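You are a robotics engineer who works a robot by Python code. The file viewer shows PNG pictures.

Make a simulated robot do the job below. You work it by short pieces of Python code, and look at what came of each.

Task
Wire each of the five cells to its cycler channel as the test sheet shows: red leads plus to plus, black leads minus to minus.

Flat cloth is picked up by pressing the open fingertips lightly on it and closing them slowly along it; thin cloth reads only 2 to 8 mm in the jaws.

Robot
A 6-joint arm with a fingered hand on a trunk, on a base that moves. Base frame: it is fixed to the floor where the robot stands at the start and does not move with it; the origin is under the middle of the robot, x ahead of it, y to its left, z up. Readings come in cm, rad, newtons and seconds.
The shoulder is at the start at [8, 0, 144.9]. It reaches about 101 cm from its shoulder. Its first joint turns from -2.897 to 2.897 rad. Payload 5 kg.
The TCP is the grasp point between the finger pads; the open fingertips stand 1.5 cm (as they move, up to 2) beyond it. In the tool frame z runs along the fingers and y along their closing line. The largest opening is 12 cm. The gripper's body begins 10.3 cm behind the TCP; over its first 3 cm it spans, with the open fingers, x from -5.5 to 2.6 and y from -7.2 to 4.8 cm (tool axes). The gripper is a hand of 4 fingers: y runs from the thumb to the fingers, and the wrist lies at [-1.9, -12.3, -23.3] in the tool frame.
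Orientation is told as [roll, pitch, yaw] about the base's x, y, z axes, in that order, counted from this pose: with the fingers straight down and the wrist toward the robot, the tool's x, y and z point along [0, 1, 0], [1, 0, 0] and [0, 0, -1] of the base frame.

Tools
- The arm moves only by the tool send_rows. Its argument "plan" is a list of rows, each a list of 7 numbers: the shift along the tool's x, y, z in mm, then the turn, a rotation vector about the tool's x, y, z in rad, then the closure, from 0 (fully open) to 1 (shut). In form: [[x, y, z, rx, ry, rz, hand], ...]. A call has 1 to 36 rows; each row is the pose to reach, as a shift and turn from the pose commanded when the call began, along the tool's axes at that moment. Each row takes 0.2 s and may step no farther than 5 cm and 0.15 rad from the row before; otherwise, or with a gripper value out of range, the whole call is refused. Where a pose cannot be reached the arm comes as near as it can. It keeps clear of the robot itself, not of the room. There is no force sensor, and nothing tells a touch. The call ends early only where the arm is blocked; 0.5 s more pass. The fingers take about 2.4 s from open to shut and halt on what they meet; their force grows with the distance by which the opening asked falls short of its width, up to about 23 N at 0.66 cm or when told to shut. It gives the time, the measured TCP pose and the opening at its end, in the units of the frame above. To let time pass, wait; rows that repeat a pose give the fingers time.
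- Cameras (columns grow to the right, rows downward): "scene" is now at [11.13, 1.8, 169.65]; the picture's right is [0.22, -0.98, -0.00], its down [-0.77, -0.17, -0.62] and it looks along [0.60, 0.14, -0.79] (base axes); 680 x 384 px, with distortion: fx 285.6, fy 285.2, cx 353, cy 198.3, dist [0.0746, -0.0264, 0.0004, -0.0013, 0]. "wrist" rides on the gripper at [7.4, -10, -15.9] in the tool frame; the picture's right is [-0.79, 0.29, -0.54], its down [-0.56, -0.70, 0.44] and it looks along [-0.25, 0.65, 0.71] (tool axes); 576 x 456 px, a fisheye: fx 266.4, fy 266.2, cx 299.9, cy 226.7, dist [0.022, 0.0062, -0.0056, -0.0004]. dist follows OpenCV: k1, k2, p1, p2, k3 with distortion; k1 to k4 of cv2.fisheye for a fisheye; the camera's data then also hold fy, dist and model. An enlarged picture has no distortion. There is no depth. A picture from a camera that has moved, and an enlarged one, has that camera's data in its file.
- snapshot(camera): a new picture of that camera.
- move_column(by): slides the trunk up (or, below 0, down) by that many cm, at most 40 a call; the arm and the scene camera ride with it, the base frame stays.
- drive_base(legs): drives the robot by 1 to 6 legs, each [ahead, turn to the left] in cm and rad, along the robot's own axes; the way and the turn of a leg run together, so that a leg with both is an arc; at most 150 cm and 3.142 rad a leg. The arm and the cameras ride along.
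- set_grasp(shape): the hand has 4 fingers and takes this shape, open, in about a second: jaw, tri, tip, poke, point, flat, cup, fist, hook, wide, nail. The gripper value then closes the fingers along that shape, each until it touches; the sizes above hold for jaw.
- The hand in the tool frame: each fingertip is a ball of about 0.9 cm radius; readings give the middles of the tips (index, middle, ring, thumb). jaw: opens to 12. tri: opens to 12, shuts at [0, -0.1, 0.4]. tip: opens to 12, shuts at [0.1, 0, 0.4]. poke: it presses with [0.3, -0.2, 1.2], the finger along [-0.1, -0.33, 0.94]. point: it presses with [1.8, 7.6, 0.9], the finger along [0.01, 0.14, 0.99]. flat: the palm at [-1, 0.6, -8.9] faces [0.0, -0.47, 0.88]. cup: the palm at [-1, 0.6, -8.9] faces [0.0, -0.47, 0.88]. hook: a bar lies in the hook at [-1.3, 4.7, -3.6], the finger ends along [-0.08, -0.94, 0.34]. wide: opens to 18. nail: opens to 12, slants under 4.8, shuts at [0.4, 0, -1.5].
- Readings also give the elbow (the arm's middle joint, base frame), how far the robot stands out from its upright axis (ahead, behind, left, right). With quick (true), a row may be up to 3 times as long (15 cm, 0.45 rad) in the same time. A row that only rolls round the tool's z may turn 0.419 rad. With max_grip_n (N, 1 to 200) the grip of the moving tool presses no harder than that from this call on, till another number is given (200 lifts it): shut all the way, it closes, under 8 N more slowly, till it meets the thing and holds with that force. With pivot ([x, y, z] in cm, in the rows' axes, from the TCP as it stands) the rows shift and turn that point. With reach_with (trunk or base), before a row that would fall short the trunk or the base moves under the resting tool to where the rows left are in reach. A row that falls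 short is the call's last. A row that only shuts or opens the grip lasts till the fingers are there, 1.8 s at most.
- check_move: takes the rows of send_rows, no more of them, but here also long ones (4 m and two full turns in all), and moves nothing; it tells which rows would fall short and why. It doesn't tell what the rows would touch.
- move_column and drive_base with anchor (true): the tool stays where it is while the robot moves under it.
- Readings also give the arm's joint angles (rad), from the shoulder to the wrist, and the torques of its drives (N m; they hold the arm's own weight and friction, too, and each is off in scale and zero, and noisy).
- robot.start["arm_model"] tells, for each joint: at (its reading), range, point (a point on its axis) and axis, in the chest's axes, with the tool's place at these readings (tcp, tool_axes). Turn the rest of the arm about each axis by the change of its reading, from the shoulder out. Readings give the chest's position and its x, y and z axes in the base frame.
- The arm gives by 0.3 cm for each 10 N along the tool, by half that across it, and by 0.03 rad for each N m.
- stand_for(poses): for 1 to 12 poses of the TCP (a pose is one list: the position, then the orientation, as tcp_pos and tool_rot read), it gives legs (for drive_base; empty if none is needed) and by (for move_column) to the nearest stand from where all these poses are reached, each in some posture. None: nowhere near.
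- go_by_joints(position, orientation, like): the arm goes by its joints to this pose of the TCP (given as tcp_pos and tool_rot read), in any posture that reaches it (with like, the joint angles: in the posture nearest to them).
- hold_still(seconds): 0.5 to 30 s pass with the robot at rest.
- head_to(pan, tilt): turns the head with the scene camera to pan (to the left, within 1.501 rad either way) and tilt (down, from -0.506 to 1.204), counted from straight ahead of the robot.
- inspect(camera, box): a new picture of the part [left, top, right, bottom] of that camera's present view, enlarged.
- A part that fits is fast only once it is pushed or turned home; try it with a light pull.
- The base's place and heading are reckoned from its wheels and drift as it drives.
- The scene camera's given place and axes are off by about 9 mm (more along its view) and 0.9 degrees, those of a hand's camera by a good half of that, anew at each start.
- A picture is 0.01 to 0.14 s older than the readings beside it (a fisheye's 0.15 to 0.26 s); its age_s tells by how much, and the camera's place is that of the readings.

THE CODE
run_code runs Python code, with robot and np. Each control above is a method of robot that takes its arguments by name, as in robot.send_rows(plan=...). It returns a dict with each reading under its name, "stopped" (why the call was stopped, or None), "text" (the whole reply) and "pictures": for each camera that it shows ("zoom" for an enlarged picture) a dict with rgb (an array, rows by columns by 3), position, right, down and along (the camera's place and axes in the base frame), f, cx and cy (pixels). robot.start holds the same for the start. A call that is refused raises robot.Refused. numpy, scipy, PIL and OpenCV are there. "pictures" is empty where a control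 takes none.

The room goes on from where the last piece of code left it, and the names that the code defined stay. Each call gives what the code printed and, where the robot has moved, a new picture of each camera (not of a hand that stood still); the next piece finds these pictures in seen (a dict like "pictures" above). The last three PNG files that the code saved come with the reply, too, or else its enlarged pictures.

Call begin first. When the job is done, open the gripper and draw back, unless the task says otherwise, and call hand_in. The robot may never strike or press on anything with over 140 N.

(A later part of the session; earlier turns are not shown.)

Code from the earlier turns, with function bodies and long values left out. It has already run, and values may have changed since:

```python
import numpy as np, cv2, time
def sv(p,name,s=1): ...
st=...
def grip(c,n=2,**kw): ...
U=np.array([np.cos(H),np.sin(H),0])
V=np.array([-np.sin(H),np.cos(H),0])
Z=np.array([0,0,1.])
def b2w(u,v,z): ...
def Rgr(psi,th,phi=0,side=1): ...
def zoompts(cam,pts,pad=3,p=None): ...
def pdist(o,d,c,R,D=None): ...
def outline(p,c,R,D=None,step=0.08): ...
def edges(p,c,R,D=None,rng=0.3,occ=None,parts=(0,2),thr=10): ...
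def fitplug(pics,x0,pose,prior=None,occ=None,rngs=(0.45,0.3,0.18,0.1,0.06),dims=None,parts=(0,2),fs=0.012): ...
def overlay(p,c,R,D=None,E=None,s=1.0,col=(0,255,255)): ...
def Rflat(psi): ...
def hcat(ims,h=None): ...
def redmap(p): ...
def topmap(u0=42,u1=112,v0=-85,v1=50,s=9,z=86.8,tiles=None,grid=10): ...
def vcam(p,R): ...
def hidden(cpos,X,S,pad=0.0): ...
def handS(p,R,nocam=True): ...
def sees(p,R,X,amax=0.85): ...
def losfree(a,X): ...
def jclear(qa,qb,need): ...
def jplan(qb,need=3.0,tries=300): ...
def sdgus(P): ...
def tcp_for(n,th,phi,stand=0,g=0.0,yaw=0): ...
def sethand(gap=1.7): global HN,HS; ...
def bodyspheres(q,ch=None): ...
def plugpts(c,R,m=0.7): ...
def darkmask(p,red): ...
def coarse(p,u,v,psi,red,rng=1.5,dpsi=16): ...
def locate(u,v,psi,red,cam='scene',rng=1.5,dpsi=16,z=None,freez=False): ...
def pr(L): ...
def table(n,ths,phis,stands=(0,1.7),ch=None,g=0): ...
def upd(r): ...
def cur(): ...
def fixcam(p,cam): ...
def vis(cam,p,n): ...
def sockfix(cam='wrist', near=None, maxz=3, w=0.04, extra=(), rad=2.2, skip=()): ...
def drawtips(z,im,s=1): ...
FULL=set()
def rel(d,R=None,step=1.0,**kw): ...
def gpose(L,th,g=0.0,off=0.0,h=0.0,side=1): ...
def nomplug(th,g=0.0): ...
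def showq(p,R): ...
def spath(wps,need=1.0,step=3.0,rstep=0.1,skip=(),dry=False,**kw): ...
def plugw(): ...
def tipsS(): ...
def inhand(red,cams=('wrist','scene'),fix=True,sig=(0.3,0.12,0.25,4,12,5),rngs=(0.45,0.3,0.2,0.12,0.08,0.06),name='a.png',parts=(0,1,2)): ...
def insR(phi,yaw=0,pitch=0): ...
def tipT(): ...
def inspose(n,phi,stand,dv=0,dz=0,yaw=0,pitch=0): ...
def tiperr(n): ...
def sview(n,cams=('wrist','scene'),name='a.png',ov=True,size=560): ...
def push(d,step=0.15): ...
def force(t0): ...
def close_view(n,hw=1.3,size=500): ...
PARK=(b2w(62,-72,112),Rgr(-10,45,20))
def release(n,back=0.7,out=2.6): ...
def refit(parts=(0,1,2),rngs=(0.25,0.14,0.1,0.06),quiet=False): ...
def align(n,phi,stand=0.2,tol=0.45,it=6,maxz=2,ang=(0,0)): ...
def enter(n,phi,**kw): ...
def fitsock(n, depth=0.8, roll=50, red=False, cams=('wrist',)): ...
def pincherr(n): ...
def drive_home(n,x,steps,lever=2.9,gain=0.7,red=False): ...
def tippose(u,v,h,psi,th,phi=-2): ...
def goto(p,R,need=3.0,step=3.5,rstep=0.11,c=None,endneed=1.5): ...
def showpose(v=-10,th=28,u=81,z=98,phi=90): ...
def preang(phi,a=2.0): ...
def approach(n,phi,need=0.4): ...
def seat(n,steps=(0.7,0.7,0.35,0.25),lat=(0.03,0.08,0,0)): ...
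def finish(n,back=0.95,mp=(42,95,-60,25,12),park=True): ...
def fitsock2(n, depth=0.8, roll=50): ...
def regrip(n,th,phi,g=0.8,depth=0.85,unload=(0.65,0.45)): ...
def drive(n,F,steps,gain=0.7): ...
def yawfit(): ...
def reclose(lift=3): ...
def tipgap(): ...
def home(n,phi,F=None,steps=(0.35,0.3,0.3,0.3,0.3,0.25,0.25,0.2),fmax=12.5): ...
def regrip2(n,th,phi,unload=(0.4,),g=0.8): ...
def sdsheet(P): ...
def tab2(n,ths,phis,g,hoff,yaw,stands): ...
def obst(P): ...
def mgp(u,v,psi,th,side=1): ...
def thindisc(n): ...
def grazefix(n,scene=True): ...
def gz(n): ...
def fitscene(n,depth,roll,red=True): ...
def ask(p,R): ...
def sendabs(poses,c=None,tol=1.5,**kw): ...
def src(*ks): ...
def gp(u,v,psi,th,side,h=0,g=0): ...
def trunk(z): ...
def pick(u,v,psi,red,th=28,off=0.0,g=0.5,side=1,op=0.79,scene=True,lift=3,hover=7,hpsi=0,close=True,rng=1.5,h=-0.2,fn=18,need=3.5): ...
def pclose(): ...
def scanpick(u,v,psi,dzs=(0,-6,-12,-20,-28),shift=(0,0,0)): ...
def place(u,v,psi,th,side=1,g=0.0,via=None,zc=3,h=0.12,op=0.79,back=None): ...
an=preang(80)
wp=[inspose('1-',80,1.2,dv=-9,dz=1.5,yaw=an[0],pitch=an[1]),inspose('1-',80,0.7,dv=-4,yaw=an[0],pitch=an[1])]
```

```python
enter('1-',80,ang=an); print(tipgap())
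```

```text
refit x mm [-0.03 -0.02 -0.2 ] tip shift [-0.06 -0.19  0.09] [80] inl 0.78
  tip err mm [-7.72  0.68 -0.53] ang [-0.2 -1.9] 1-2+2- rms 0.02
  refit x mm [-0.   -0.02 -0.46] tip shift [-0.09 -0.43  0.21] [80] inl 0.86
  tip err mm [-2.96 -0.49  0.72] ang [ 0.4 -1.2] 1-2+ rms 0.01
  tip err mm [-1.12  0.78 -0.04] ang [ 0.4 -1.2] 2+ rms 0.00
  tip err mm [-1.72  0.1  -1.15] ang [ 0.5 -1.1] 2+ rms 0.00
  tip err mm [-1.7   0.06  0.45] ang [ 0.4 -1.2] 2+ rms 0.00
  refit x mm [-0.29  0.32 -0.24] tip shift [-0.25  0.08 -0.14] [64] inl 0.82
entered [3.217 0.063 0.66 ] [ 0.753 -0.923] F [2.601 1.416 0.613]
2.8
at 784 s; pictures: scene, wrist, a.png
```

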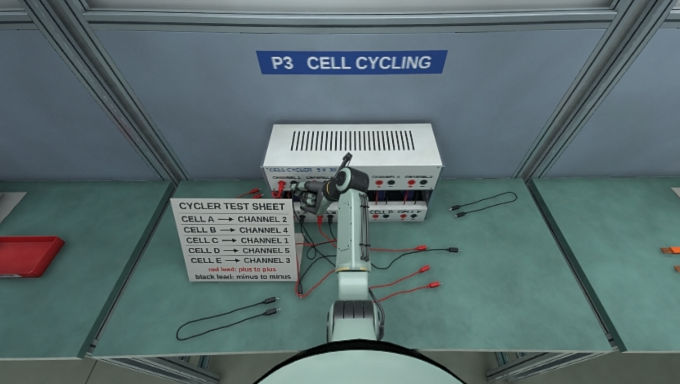

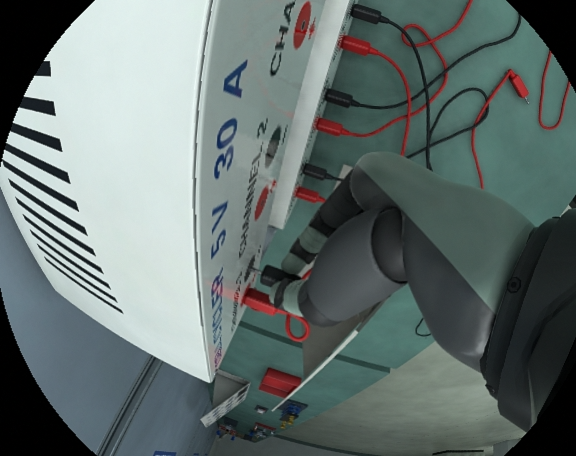

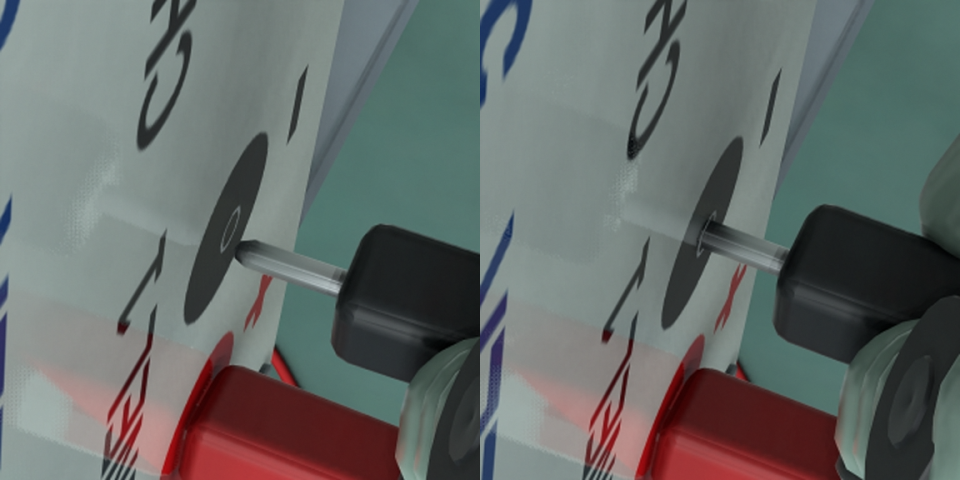

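```python
home('1-',80,steps=(0.3,0.25))
```

```text
1- depth mm 3.4 tilt 2.0 roll 82.4 [59] inl 0.62
   1- depth mm 4.5 tilt -6.8 roll 77.2 [51] inl 0.92
   push 0.3 lat [-0.2 -0.9] F [5.9 2.1 2.6] 1 [0.56, 1.11, 0.53] [0.14, -1.53, 0.28]
   1- depth mm 8.0 tilt -0.4 roll 80.3 [41] inl 0.90
   push 0.25 lat [1.  1.1] F [ 3.3  2.9 -2. ] 1 [0.18, 0.87, 0.47] [-0.09, -1.53, 0.25]
RESULT more
at 787 s; pictures: scene, wrist, a.png
```

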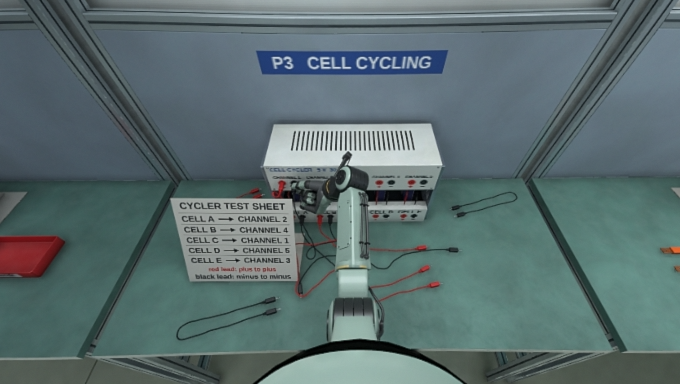

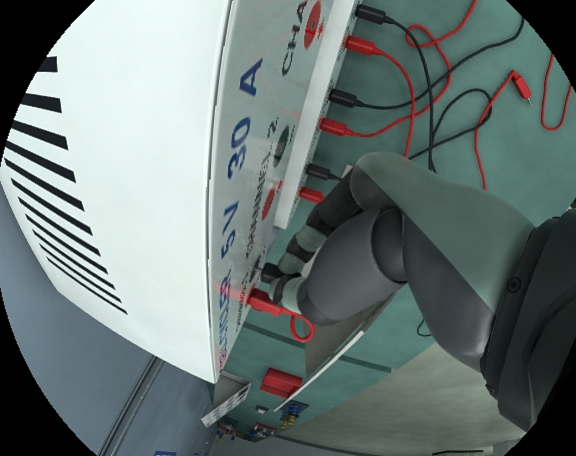

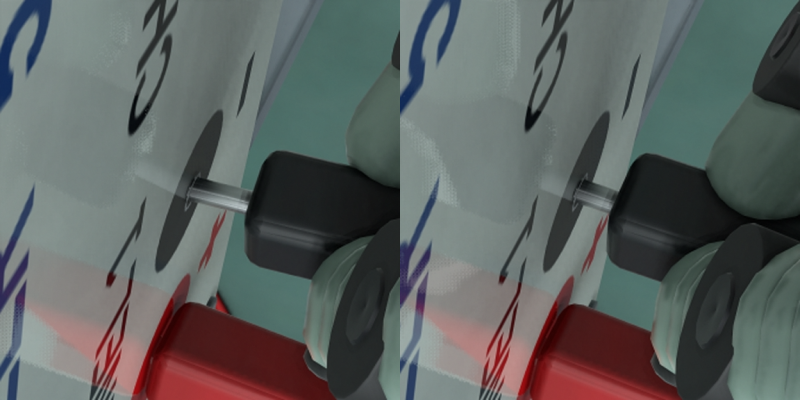

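```python
F,ims=regrip2('1-',27,80,unload=(0.1,)); sv(hcat(ims,480),'b.png'); print(tipgap(),st.pl[0])
```

```text
unloaded [-1.491 -0.964 -0.984]
unloaded [ 0.837  0.258 -0.403]
   1- depth mm 7.2 tilt -0.5 roll 85.2 [76] inl 0.57
regrip err [-0.823 -0.749 -0.01 ]
   1- depth mm 7.3 tilt -3.9 roll 77.1 [79] inl 0.84
2.58 [ 0.824 -0.171  0.803]
at 795 s; pictures: scene, wrist, b.png
```

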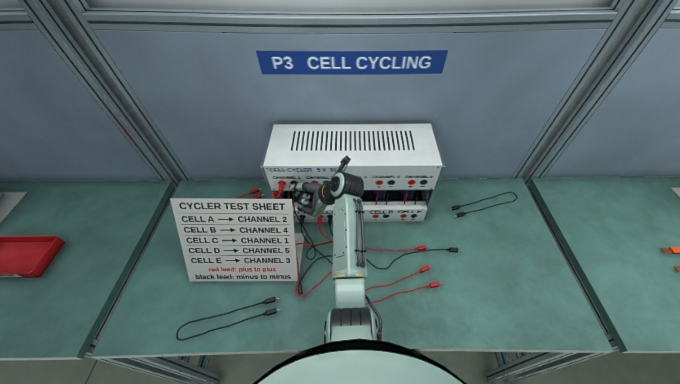

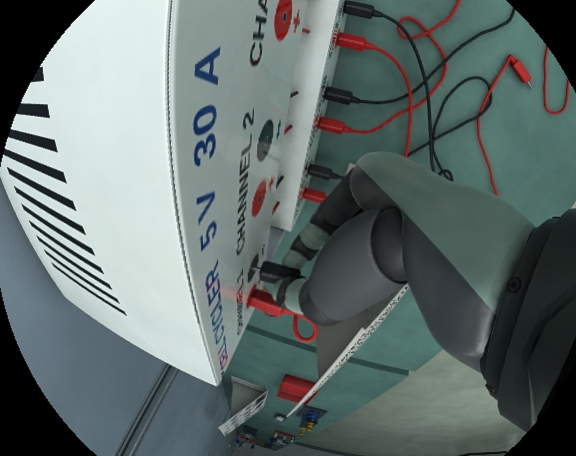

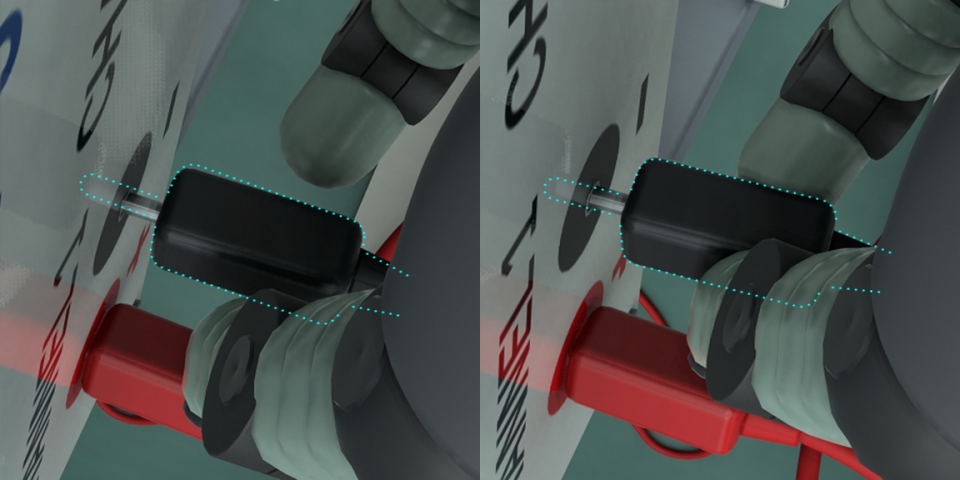

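```python
home('1-',80,F=F,fmax=15)
```

```text
1- depth mm 7.4 tilt -4.4 roll 76.4 [78] inl 0.84
   push 0.35 lat [0.8 1.2] F [ 6.2  2.5 -1.4] 1 [0.17, 1.27, 0.51] [-0.05, -1.32, 0.29]
   1- depth mm 7.6 tilt -3.0 roll 76.9 [75] inl 0.89
   push 0.3 lat [0.9 1.2] F [11.9  4.3 -1. ] 2 [0.2, 1.39, 0.52] [-0.15, -1.29, 0.26]
   1- depth mm 8.6 tilt -2.9 roll 76.0 [76] inl 0.79
   push 0.3 lat [0.6 0.9] F [13.8  2.8  0.9] 2 [0.2, 1.39, 0.52] [-0.15, -1.29, 0.26]
   1- depth mm 13.0 tilt -1.3 roll 78.2 [75] inl 0.88
   push 0.3 lat [0.5 0.9] F [11.4  2.2  1.6] 1 [0.2, 1.39, 0.52] [0.02, -1.29, 0.26]
   1- depth mm 16.2 tilt 1.0 roll 138.0 [56] inl 0.67
   push 0.3 lat [0. 0.] F [15.2  3.8  2.1] 0 [0.2, 1.39, 0.52] [0.02, -1.29, 0.26]
RESULT slip
at 799 s; pictures: scene, wrist, a.png
```

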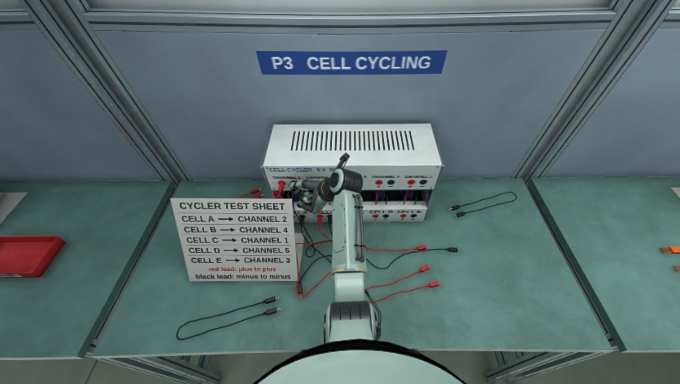

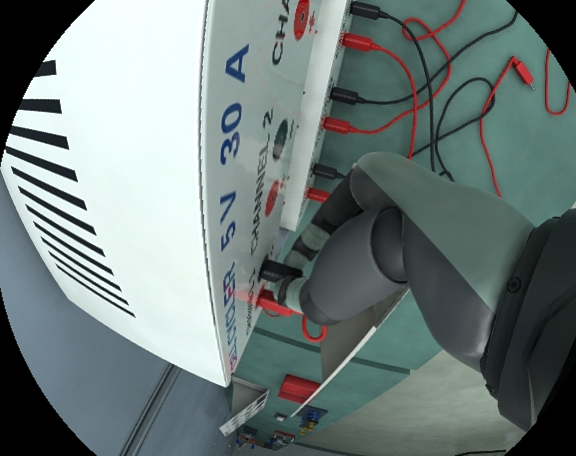

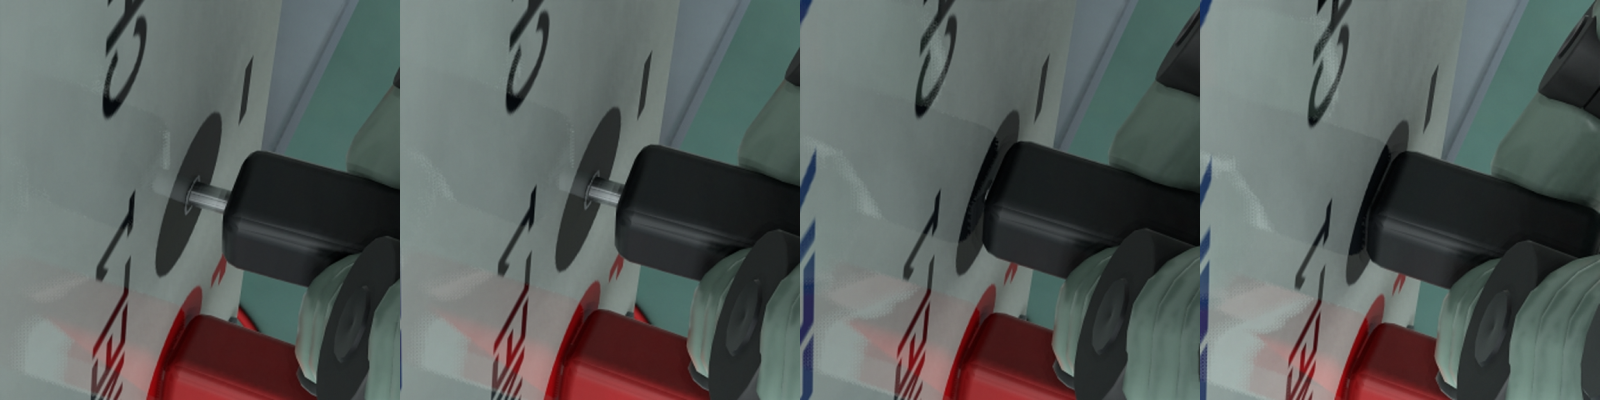

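```python
def release2(n,back=0.95,right=9):
    push(-back); print('unloaded',force(st.t0)); push(-0.3); print('pull',force(st.t0))
    grip(0.79); sethand(2.5); FULL.add(n); ims=[close_view(n,size=400)]
    p,R=cur(); hv=np.cross(U,R[:,1]); hv*=np.sign(hv@(-R[:,2]))
    spath([(p+hv*2.6,R),(p+hv*2.6-V*3-U*0.5,R),(p+hv*2.6-V*right-U*3+Z*1,R)],need=0.3,step=1.0); sockfix(maxz=2); ims.append(close_view(n,2.5,400))
    return ims
ims=release2('1-'); sv(hcat(ims,360),'a.png'); goto(*PARK,need=5); sv(topmap(42,95,-75,25,11),'b.png')
sv(zoompts('scene',[b2w(u,v,z) for u in(60,89) for v in(-25,12) for z in(87,112)]),'c.png',1.6)
```

```text
unloaded [2.006 4.141 1.25 ]
pull [-1.987  4.702 -0.349]
at 812 s; pictures: scene, wrist, a.png, b.png, c.png
```

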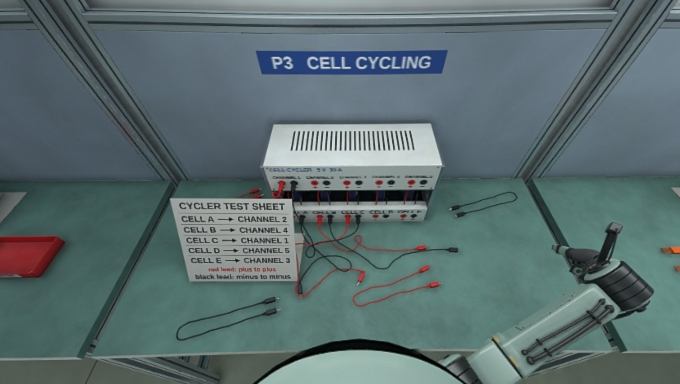

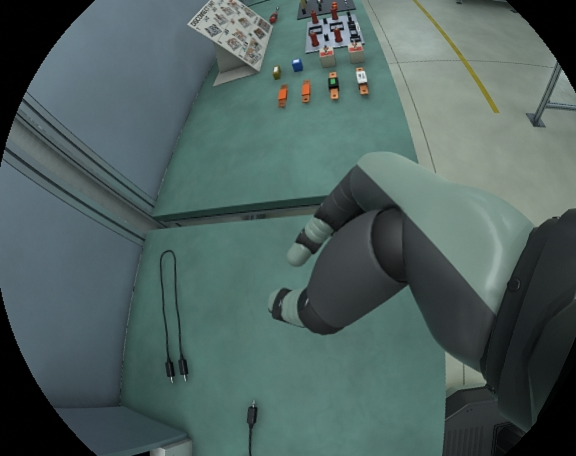

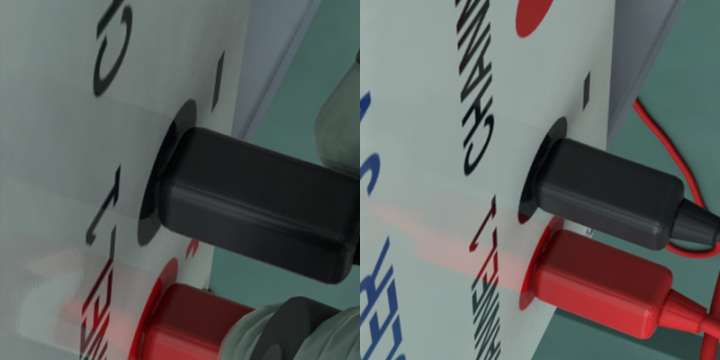

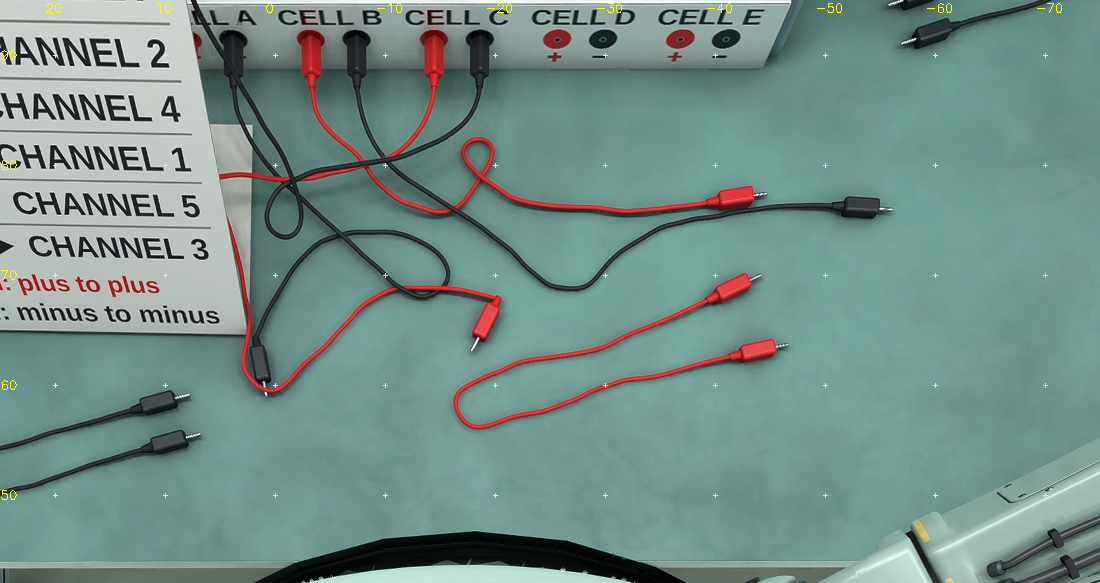

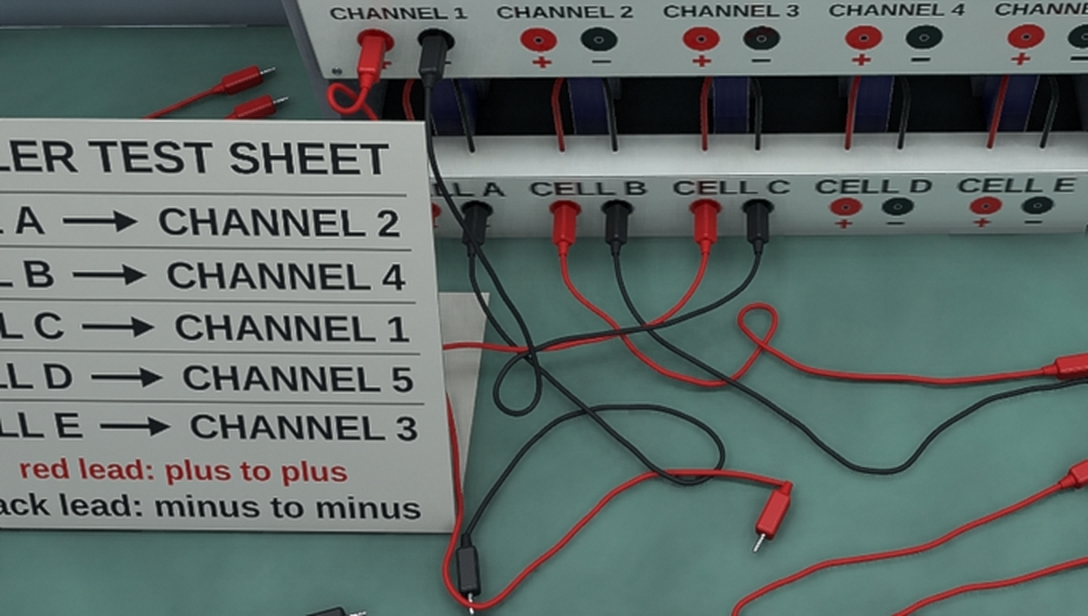

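```python
sv(zoompts('scene',[b2w(u,v,87) for u in(63,75) for v in(-22,-4)]),'a.png',1.6)
sv(zoompts('scene',[b2w(u,v,87) for u in(57,70) for v in(-6,8)]),'b.png',1.6)
L=locate(65.7,-19.2,152,True); pr(L); scanpick(L['u'],L['v'],L['psi'],(0,-6))
scanpick(62,1.4,185,(0,-6))
```

```text
plug u 65.63 v -19.16 psi 153.3 dz -0.00 sc 0.94 [107] inl 0.95
z 155 A ['16:0.38', '22:0.36', '28:0.35', '34:0.27'] B ['-28:0.33', '-20:0.26', '-10:0.19', '0:0.12', '12:0.07']
z 149 A ['16:0.24', '22:0.20', '28:0.18', '34:0.17'] B ['-28:0.20', '-20:0.13', '-10:0.04', '0:-0.04', '12:-0.11']
z 155 A ['16:0.35', '22:0.33', '28:0.35', '34:-9.00'] B ['-28:0.31', '-20:0.31', '-10:0.22', '0:0.15', '12:0.08']
z 149 A ['16:0.20', '22:0.17', '28:0.15', '34:0.15'] B ['-28:0.25', '-20:0.17', '-10:0.08', '0:-0.01', '12:-0.09']
at 812 s; pictures: a.png, b.png
```

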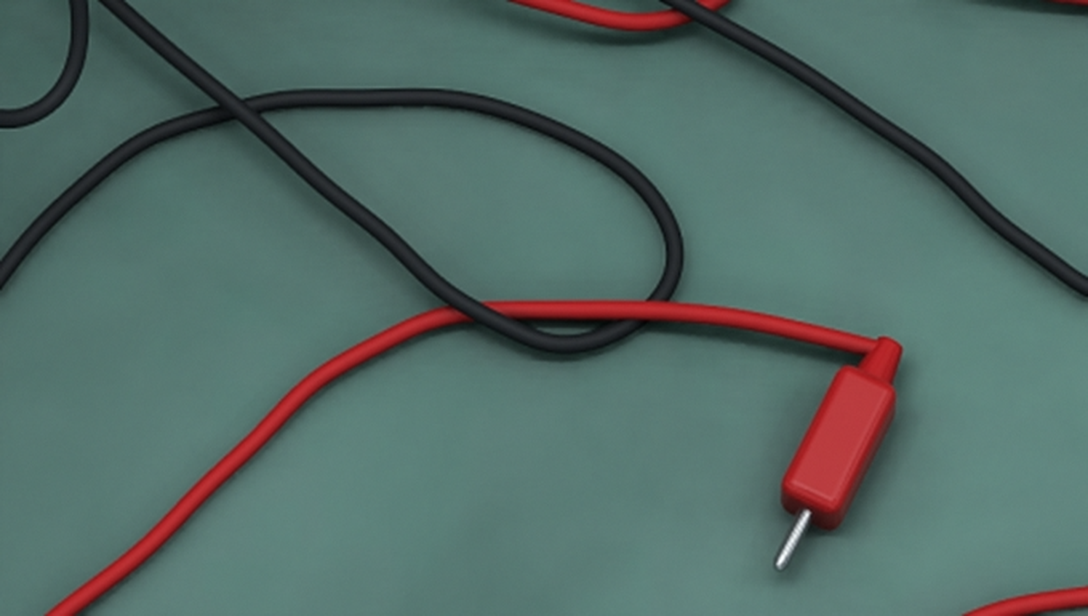

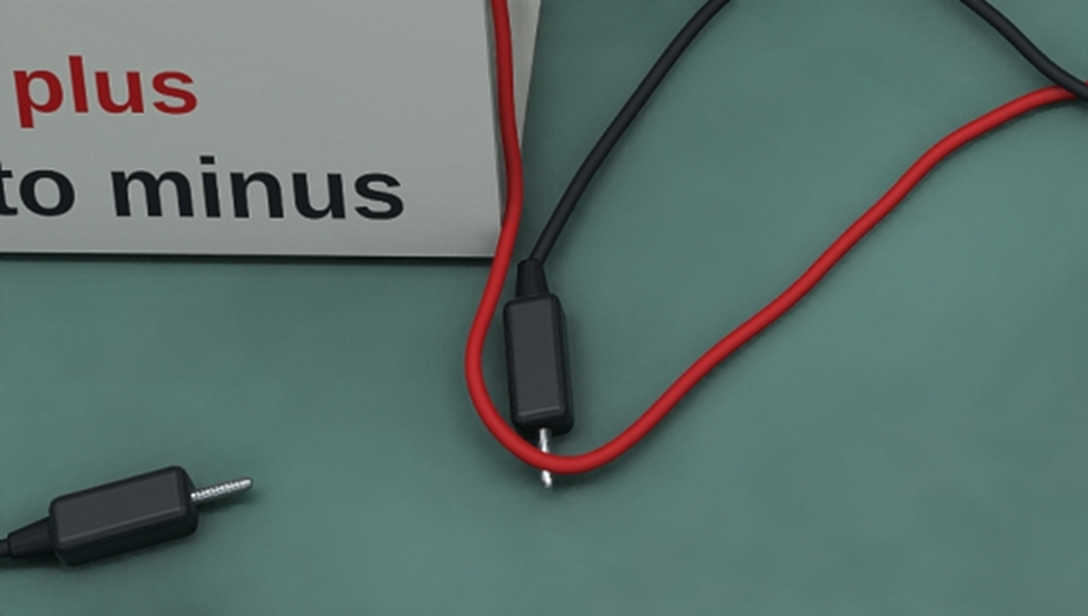

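```python
pick(L['u'],L['v'],L['psi'],True,th=28)
```

```text
plug u 65.63 v -19.16 psi 153.3 dz -0.00 sc 0.94 [107] inl 0.96
margin 0.37 {'bench': (2.5, 'ring'), 'cycler': (11.7, 'wrist'), 'wall': (34.2, 'wrist'), 'sheet': (17.5, 'index'), 'strut': (24.2, 'index')}
plug u 65.64 v -19.21 psi 153.1 dz -0.00 sc 0.41 [50] inl 0.98
plug u 65.56 v -19.32 psi 152.8 dz -0.00 sc 0.73 [70] inl 0.92
press [ 0.4  0.4 -3.3]
at bench, err mm [ 0.209 -1.089  1.737]
gap 0.92 0.78 [0.32, 1.11, 0.49] [0.18, -1.6, 0.44]
yaw in pinch -7.7 score 60 c [ 0.431 -0.412  1.118]
at 824 s; pictures: scene, wrist, a.png
```

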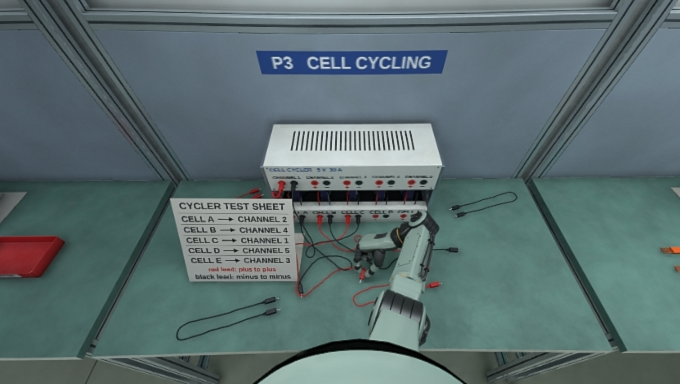

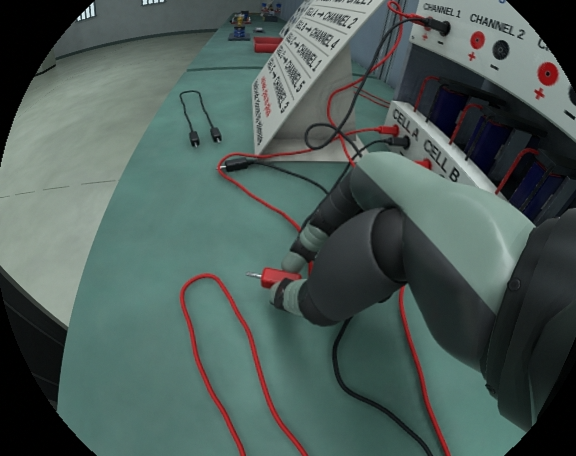

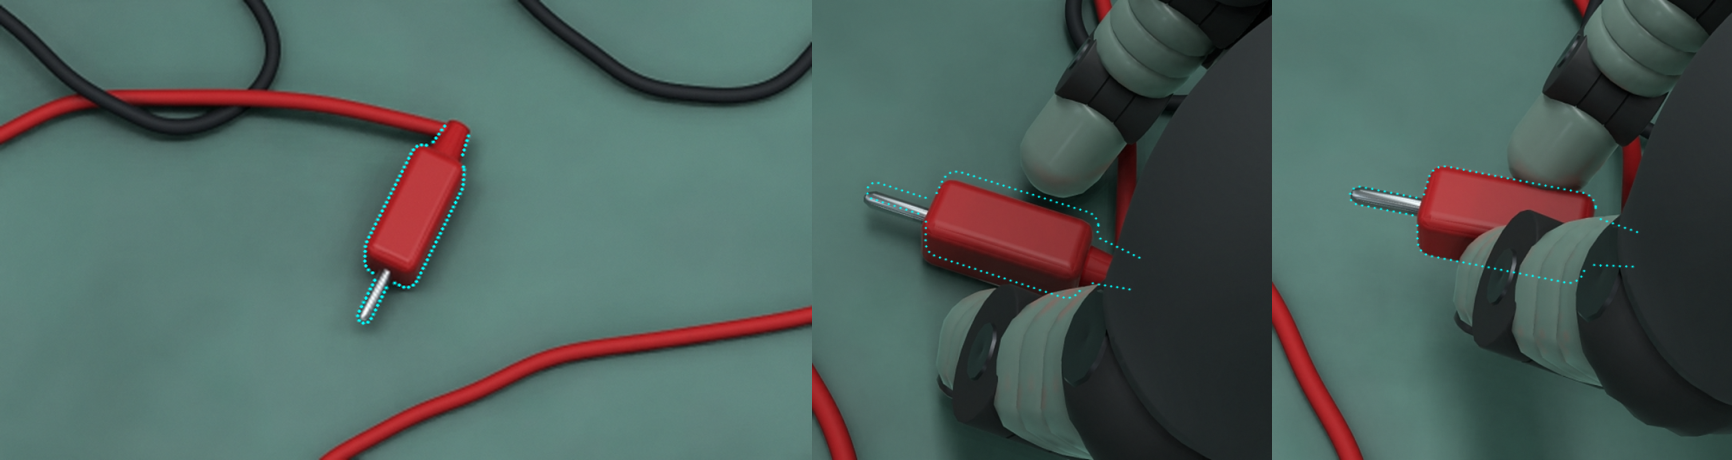

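```python
wp=[gp(65.6,-21,153,28,1,9),gp(66,-24,110,28,1,12),gp(67,-26,60,28,1,12),gp(68,-26,10,28,1,12)]
spath(wp,dry=True); spath(wp); print(tipgap())
sv(zoompts('scene',[b2w(u,v,z) for u in(58,89) for v in(-32,8) for z in(87,100)]),'c.png',1.6)
```

```text
29 (np.float64(0.020198788755418473), np.float64(0.1842715535925077)) {'bench': (4.9, 'tips', 0), 'cycler': (12.3, 'wrist', 0), 'wall': (34.8, 'wrist', 0), 'sheet': (18.5, 'index', 0), 'strut': (25.3, 'index', 0)}
2.58
at 830 s; pictures: scene, wrist, c.png
```

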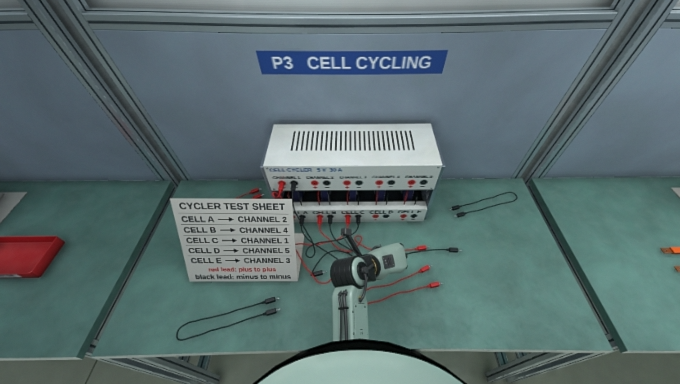

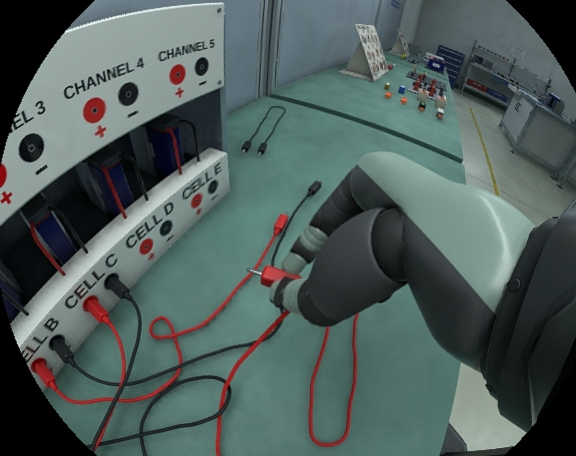

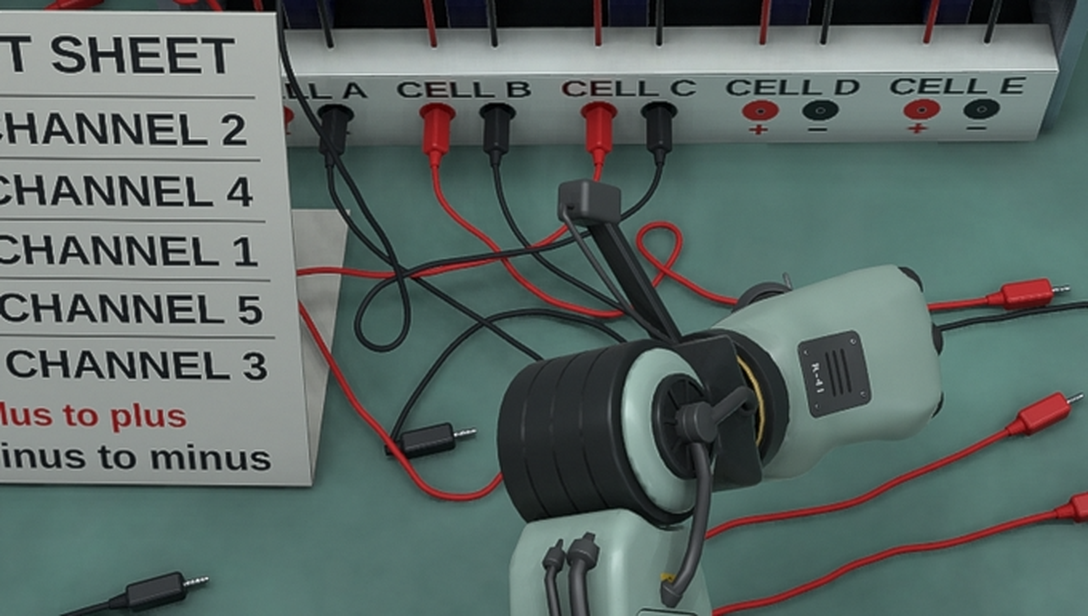

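```python
wp=[(b2w(74,-21,103),Rgr(0,28,55)),showpose(-12,28,81,114.5)]
spath(wp)
inhand(True,sig=(0.3,0.15,0.3,4,12,8),name='b.png'); print(tipgap())
```

```text
fix [(5, [-1.0, 0.4, -0.3], 0.09), (3, [1.5, -0.1, -1.8], 0.02)]
inhand c [ 0.458 -0.353  1.186] th 26.4 yaw -2.3 roll 1.8 tip [ 3.134 -0.472  2.515] [76, 72] inl 0.68
2.67
at 835 s; pictures: scene, wrist, b.png
```

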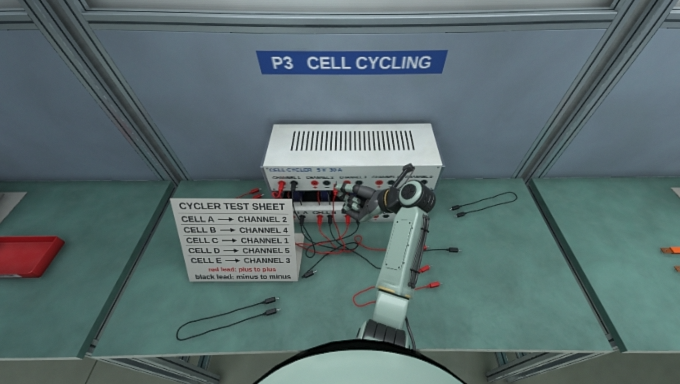

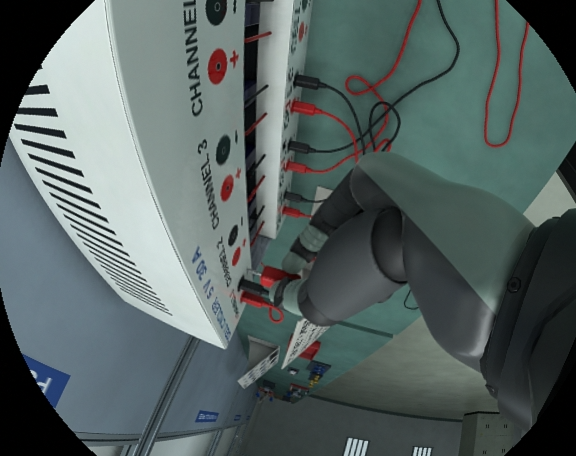

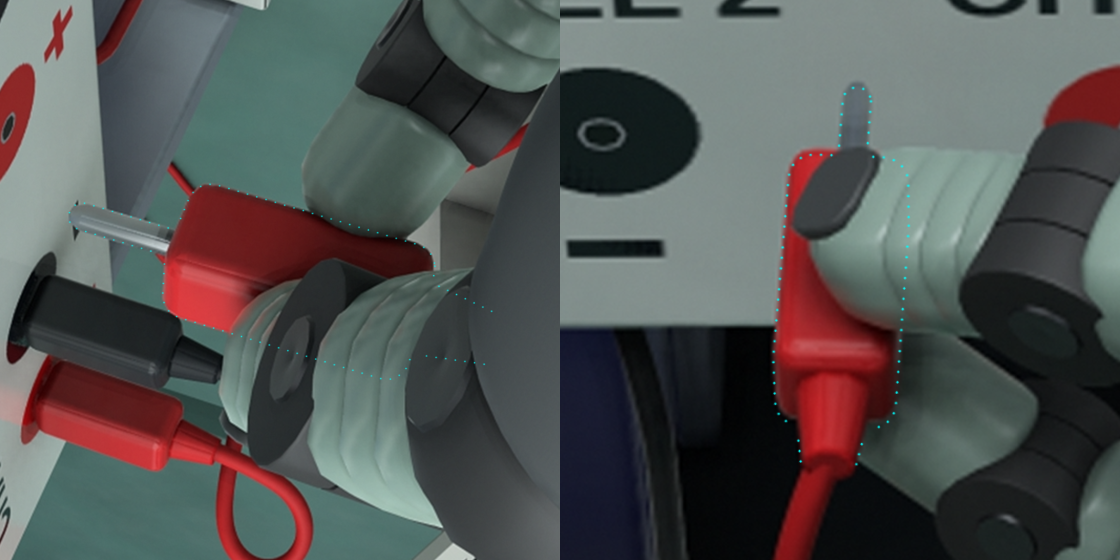

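```python
def approachU(n,phi,need=0.6):
    an=preang(phi); spath([inspose(n,phi,2.0,dv=-3,dz=1.5,yaw=an[0],pitch=an[1]),inspose(n,phi,0.7,yaw=an[0],pitch=an[1])],need=need,step=2)
    return enter(n,phi,ang=an)
approachU('2+',70); print(tipgap())
```

```text
refit x mm [ 0.04 -0.26  0.41] tip shift [ 0.07  0.13 -0.05] [95] inl 0.86
  tip err mm [-6.67 -0.51 -0.59] ang [-0.9 -2.7] 2+D+ rms 0.00
  refit x mm [-0.06 -0.02 -0.03] tip shift [-0.07 -0.04 -0.  ] [98] inl 0.83
  tip err mm [-2.94  0.04  0.67] ang [-0.8 -1.8] 2+D+ rms 0.00
  tip err mm [-1.4  -0.39 -0.44] ang [-0.8 -1.8] 3+ rms 0.00
  tip err mm [-3.38 -0.31  1.3 ] ang [-0.8 -1.8] 2+3+3- rms 0.01
  tip err mm [-2.47  0.33  0.02] ang [-0.8 -1.8] 2+3+3- rms 0.02
  refit x mm [-0.52 -0.   -0.19] tip shift [-0.52 -0.13 -0.12] [63] inl 0.81
entered [ 3.031 -0.119  0.335] [-0.528 -1.604] F [ 2.021 -0.309  1.08 ]
2.66
at 844 s; pictures: scene, wrist, a.png
```

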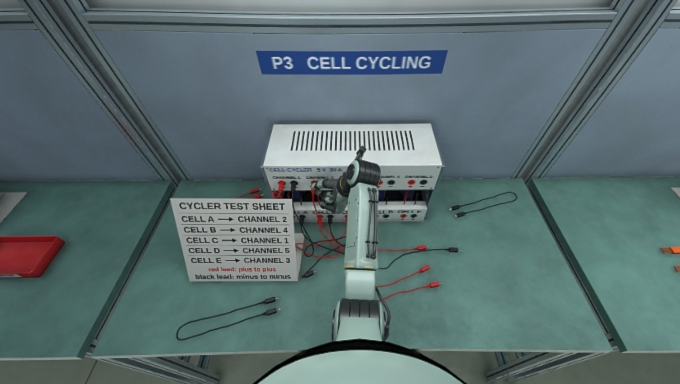

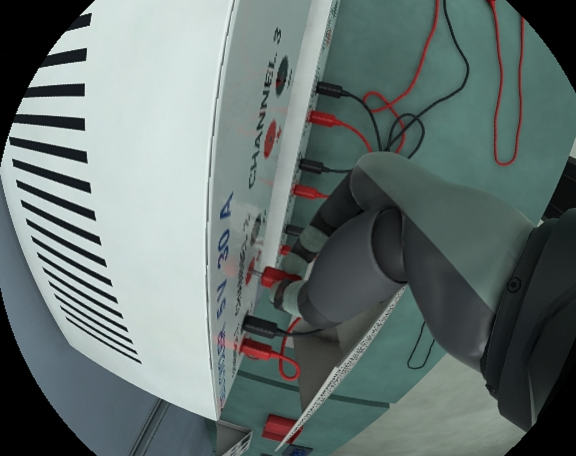

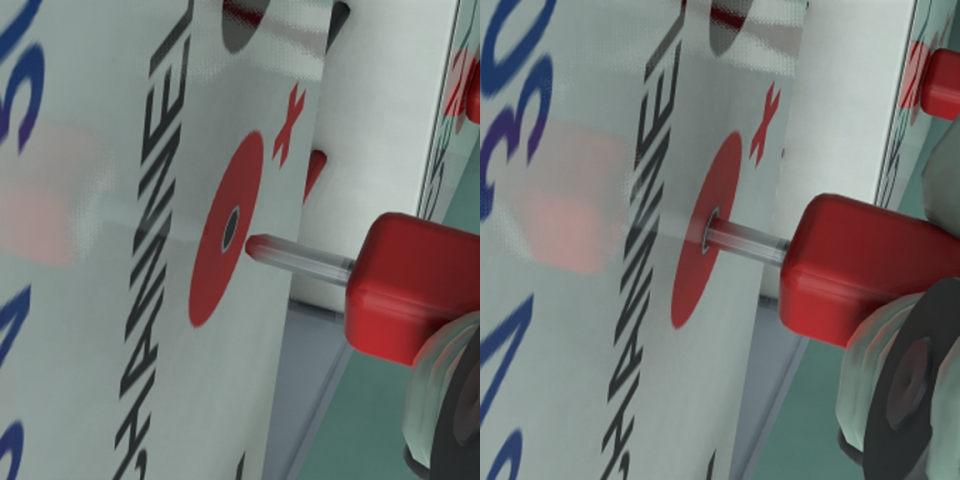

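```python
home('2+',70,steps=(0.3,0.25))
```

```text
2+ depth mm 3.2 tilt 2.0 roll 72.2 [45] inl 0.91
   2+ depth mm 5.1 tilt -1.7 roll 67.4 [51] inl 0.75
   push 0.3 lat [-0.4 -0.8] F [2.6 0.2 0.4] 2 [0.19, 1.06, 0.51] [0.09, -1.64, 0.24]
   2+ depth mm 6.3 tilt -0.9 roll 69.3 [44] inl 0.89
   push 0.25 lat [0.3 0.6] F [4.2 0.7 0.1] 1 [0.19, 1.06, 0.51] [0.09, -1.64, 0.24]
RESULT more
at 845 s; pictures: scene, wrist, a.png
```

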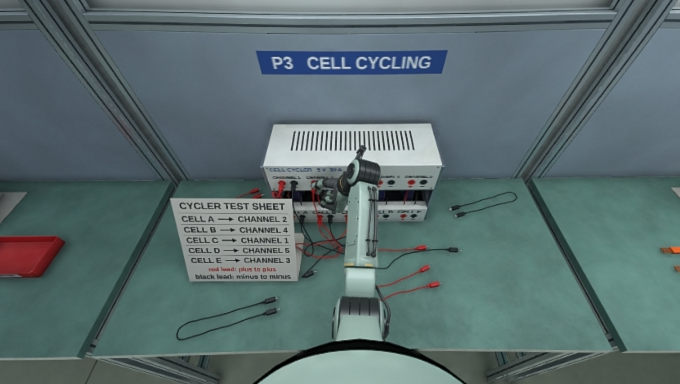

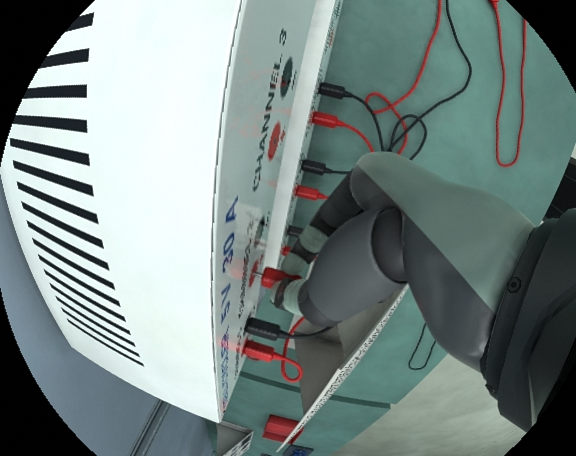

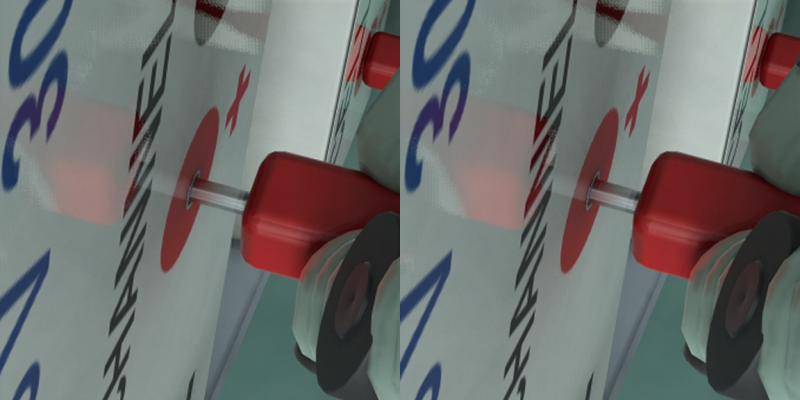

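```python
home('2+',70,F=st.F,steps=(0.25,))
if st.F['depth']>0.68:
    F,ims=regrip2('2+',31,70,unload=(0.3,)); sv(hcat(ims,480),'b.png'); print(tipgap(),st.pl[0])
```

```text
2+ depth mm 8.0 tilt 0.3 roll 69.5 [44] inl 0.98
   push 0.25 lat [0.2 0.3] F [6.4 0.5 1.9] 1 [0.19, 1.06, 0.51] [0.09, -1.64, 0.24]
RESULT more
unloaded [1.557 0.298 1.201]
unloaded [-0.586 -0.641  0.21 ]
   2+ depth mm 8.5 tilt -0.7 roll 66.5 [71] inl 0.72
regrip err [ 0.513  0.024 -0.221]
   2+ depth mm 8.2 tilt -2.9 roll 65.1 [69] inl 0.87
2.56 [ 0.564 -0.127  0.728]
at 852 s; pictures: scene, wrist, a.png, b.png
```

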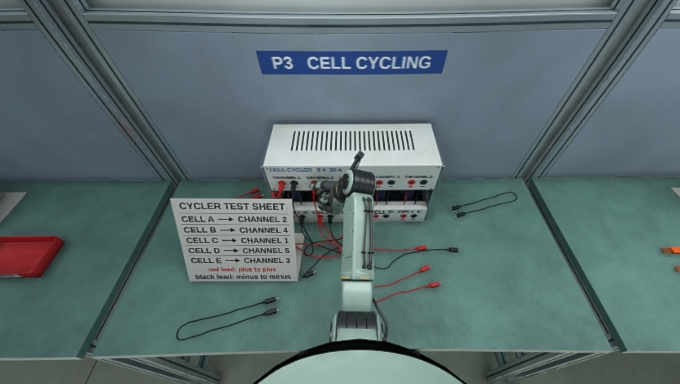

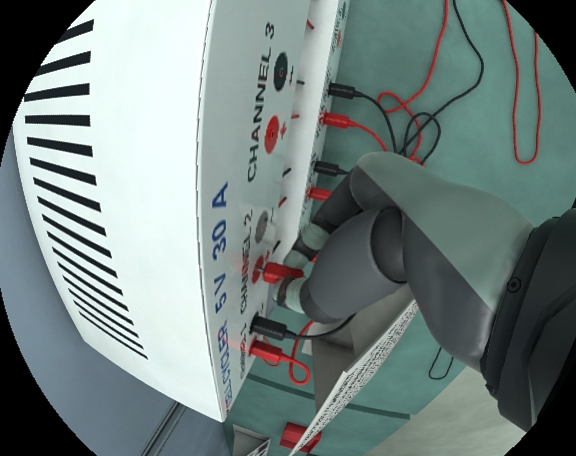

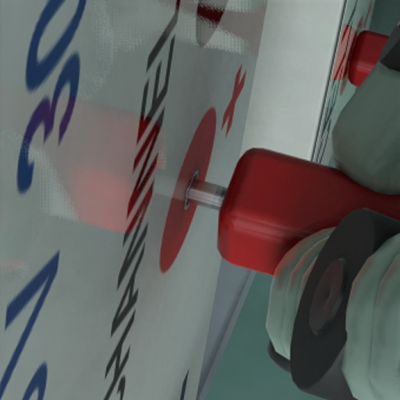

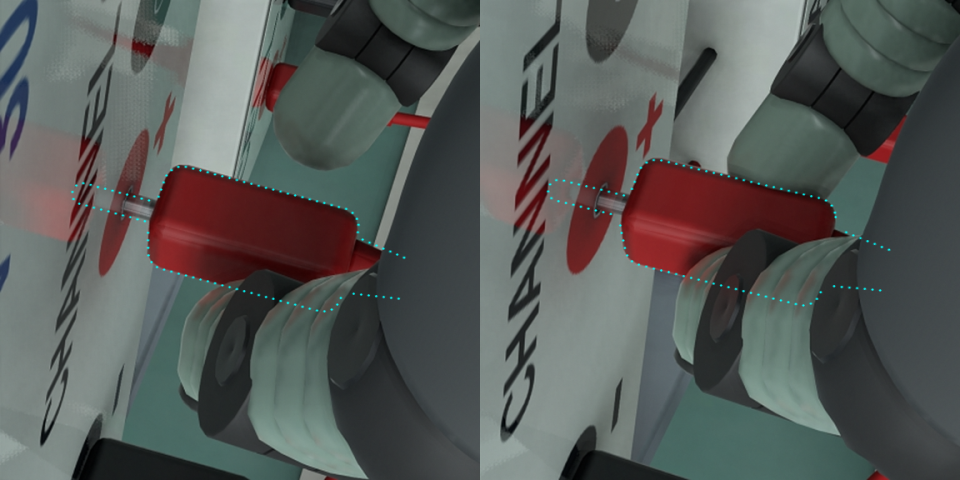

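```python
home('2+',70,F=F,fmax=15)
```

```text
2+ depth mm 8.2 tilt -3.8 roll 65.0 [68] inl 0.67
   push 0.35 lat [0.7 0.7] F [ 9.4  2.6 -2. ] 3 [0.34, 1.34, 0.54] [0.04, -1.15, 0.27]
   2+ depth mm 8.5 tilt -3.8 roll 65.2 [70] inl 0.69
   push 0.3 lat [0.8 1. ] F [14.   2.6  0.9] 3 [0.34, 1.34, 0.54] [-0.04, -1.2, 0.27]
   2+ depth mm 11.8 tilt -1.7 roll 66.5 [67] inl 0.87
   push 0.3 lat [0.9 0.9] F [11.5  2.1  1.7] 3 [0.34, 1.34, 0.54] [0.08, -1.28, 0.34]
   2+ depth mm 15.8 tilt -1.3 roll 66.0 [62] inl 0.63
   push 0.3 lat [0. 0.] F [15.1  4.1  0.7] 3 [0.34, 1.34, 0.54] [0.08, -1.28, 0.34]
RESULT home
at 856 s; pictures: scene, wrist, a.png
```

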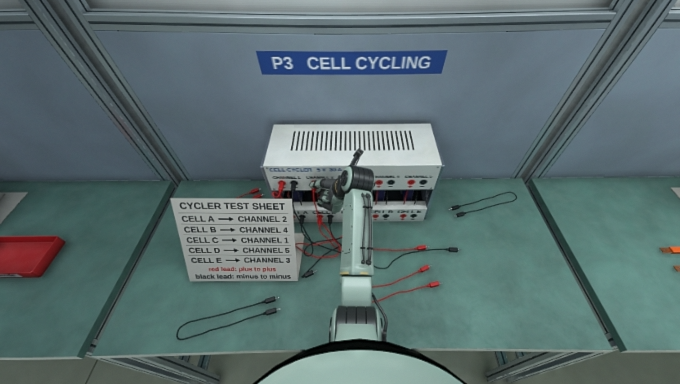

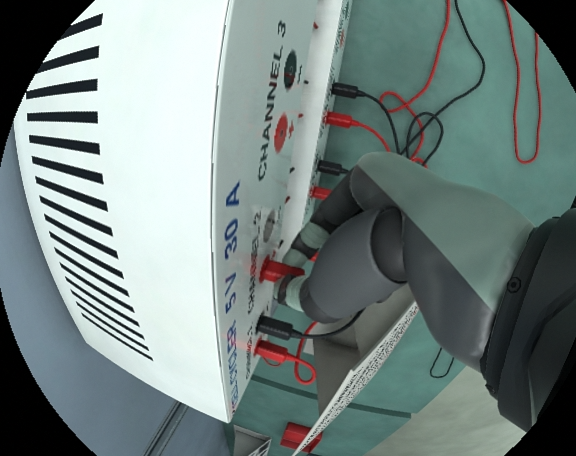

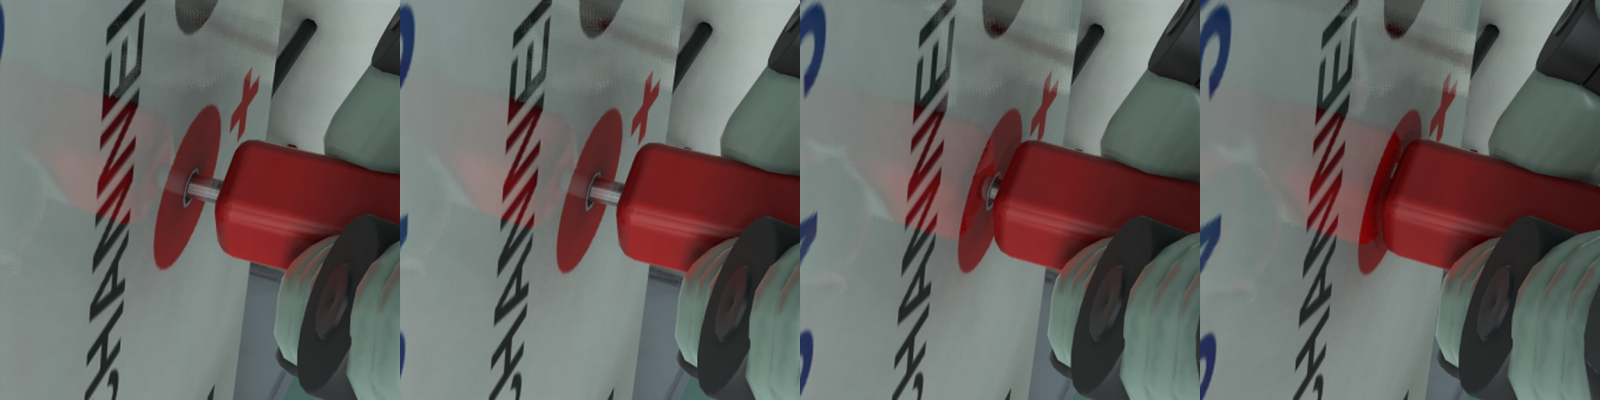

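```python
def finishU(n,back=0.95,mp=(42,95,-75,25,11)):
    ims=release2(n,back); sv(hcat(ims,300),'a.png'); goto(*PARK,need=5); sv(topmap(*mp),'b.png')
push(0.1); finishU('2+',1.05)
```

```text
unloaded [ 2.75   4.741 -1.023]
pull [-6.604  2.847  0.628]
at 869 s; pictures: scene, wrist, a.png, b.png
```

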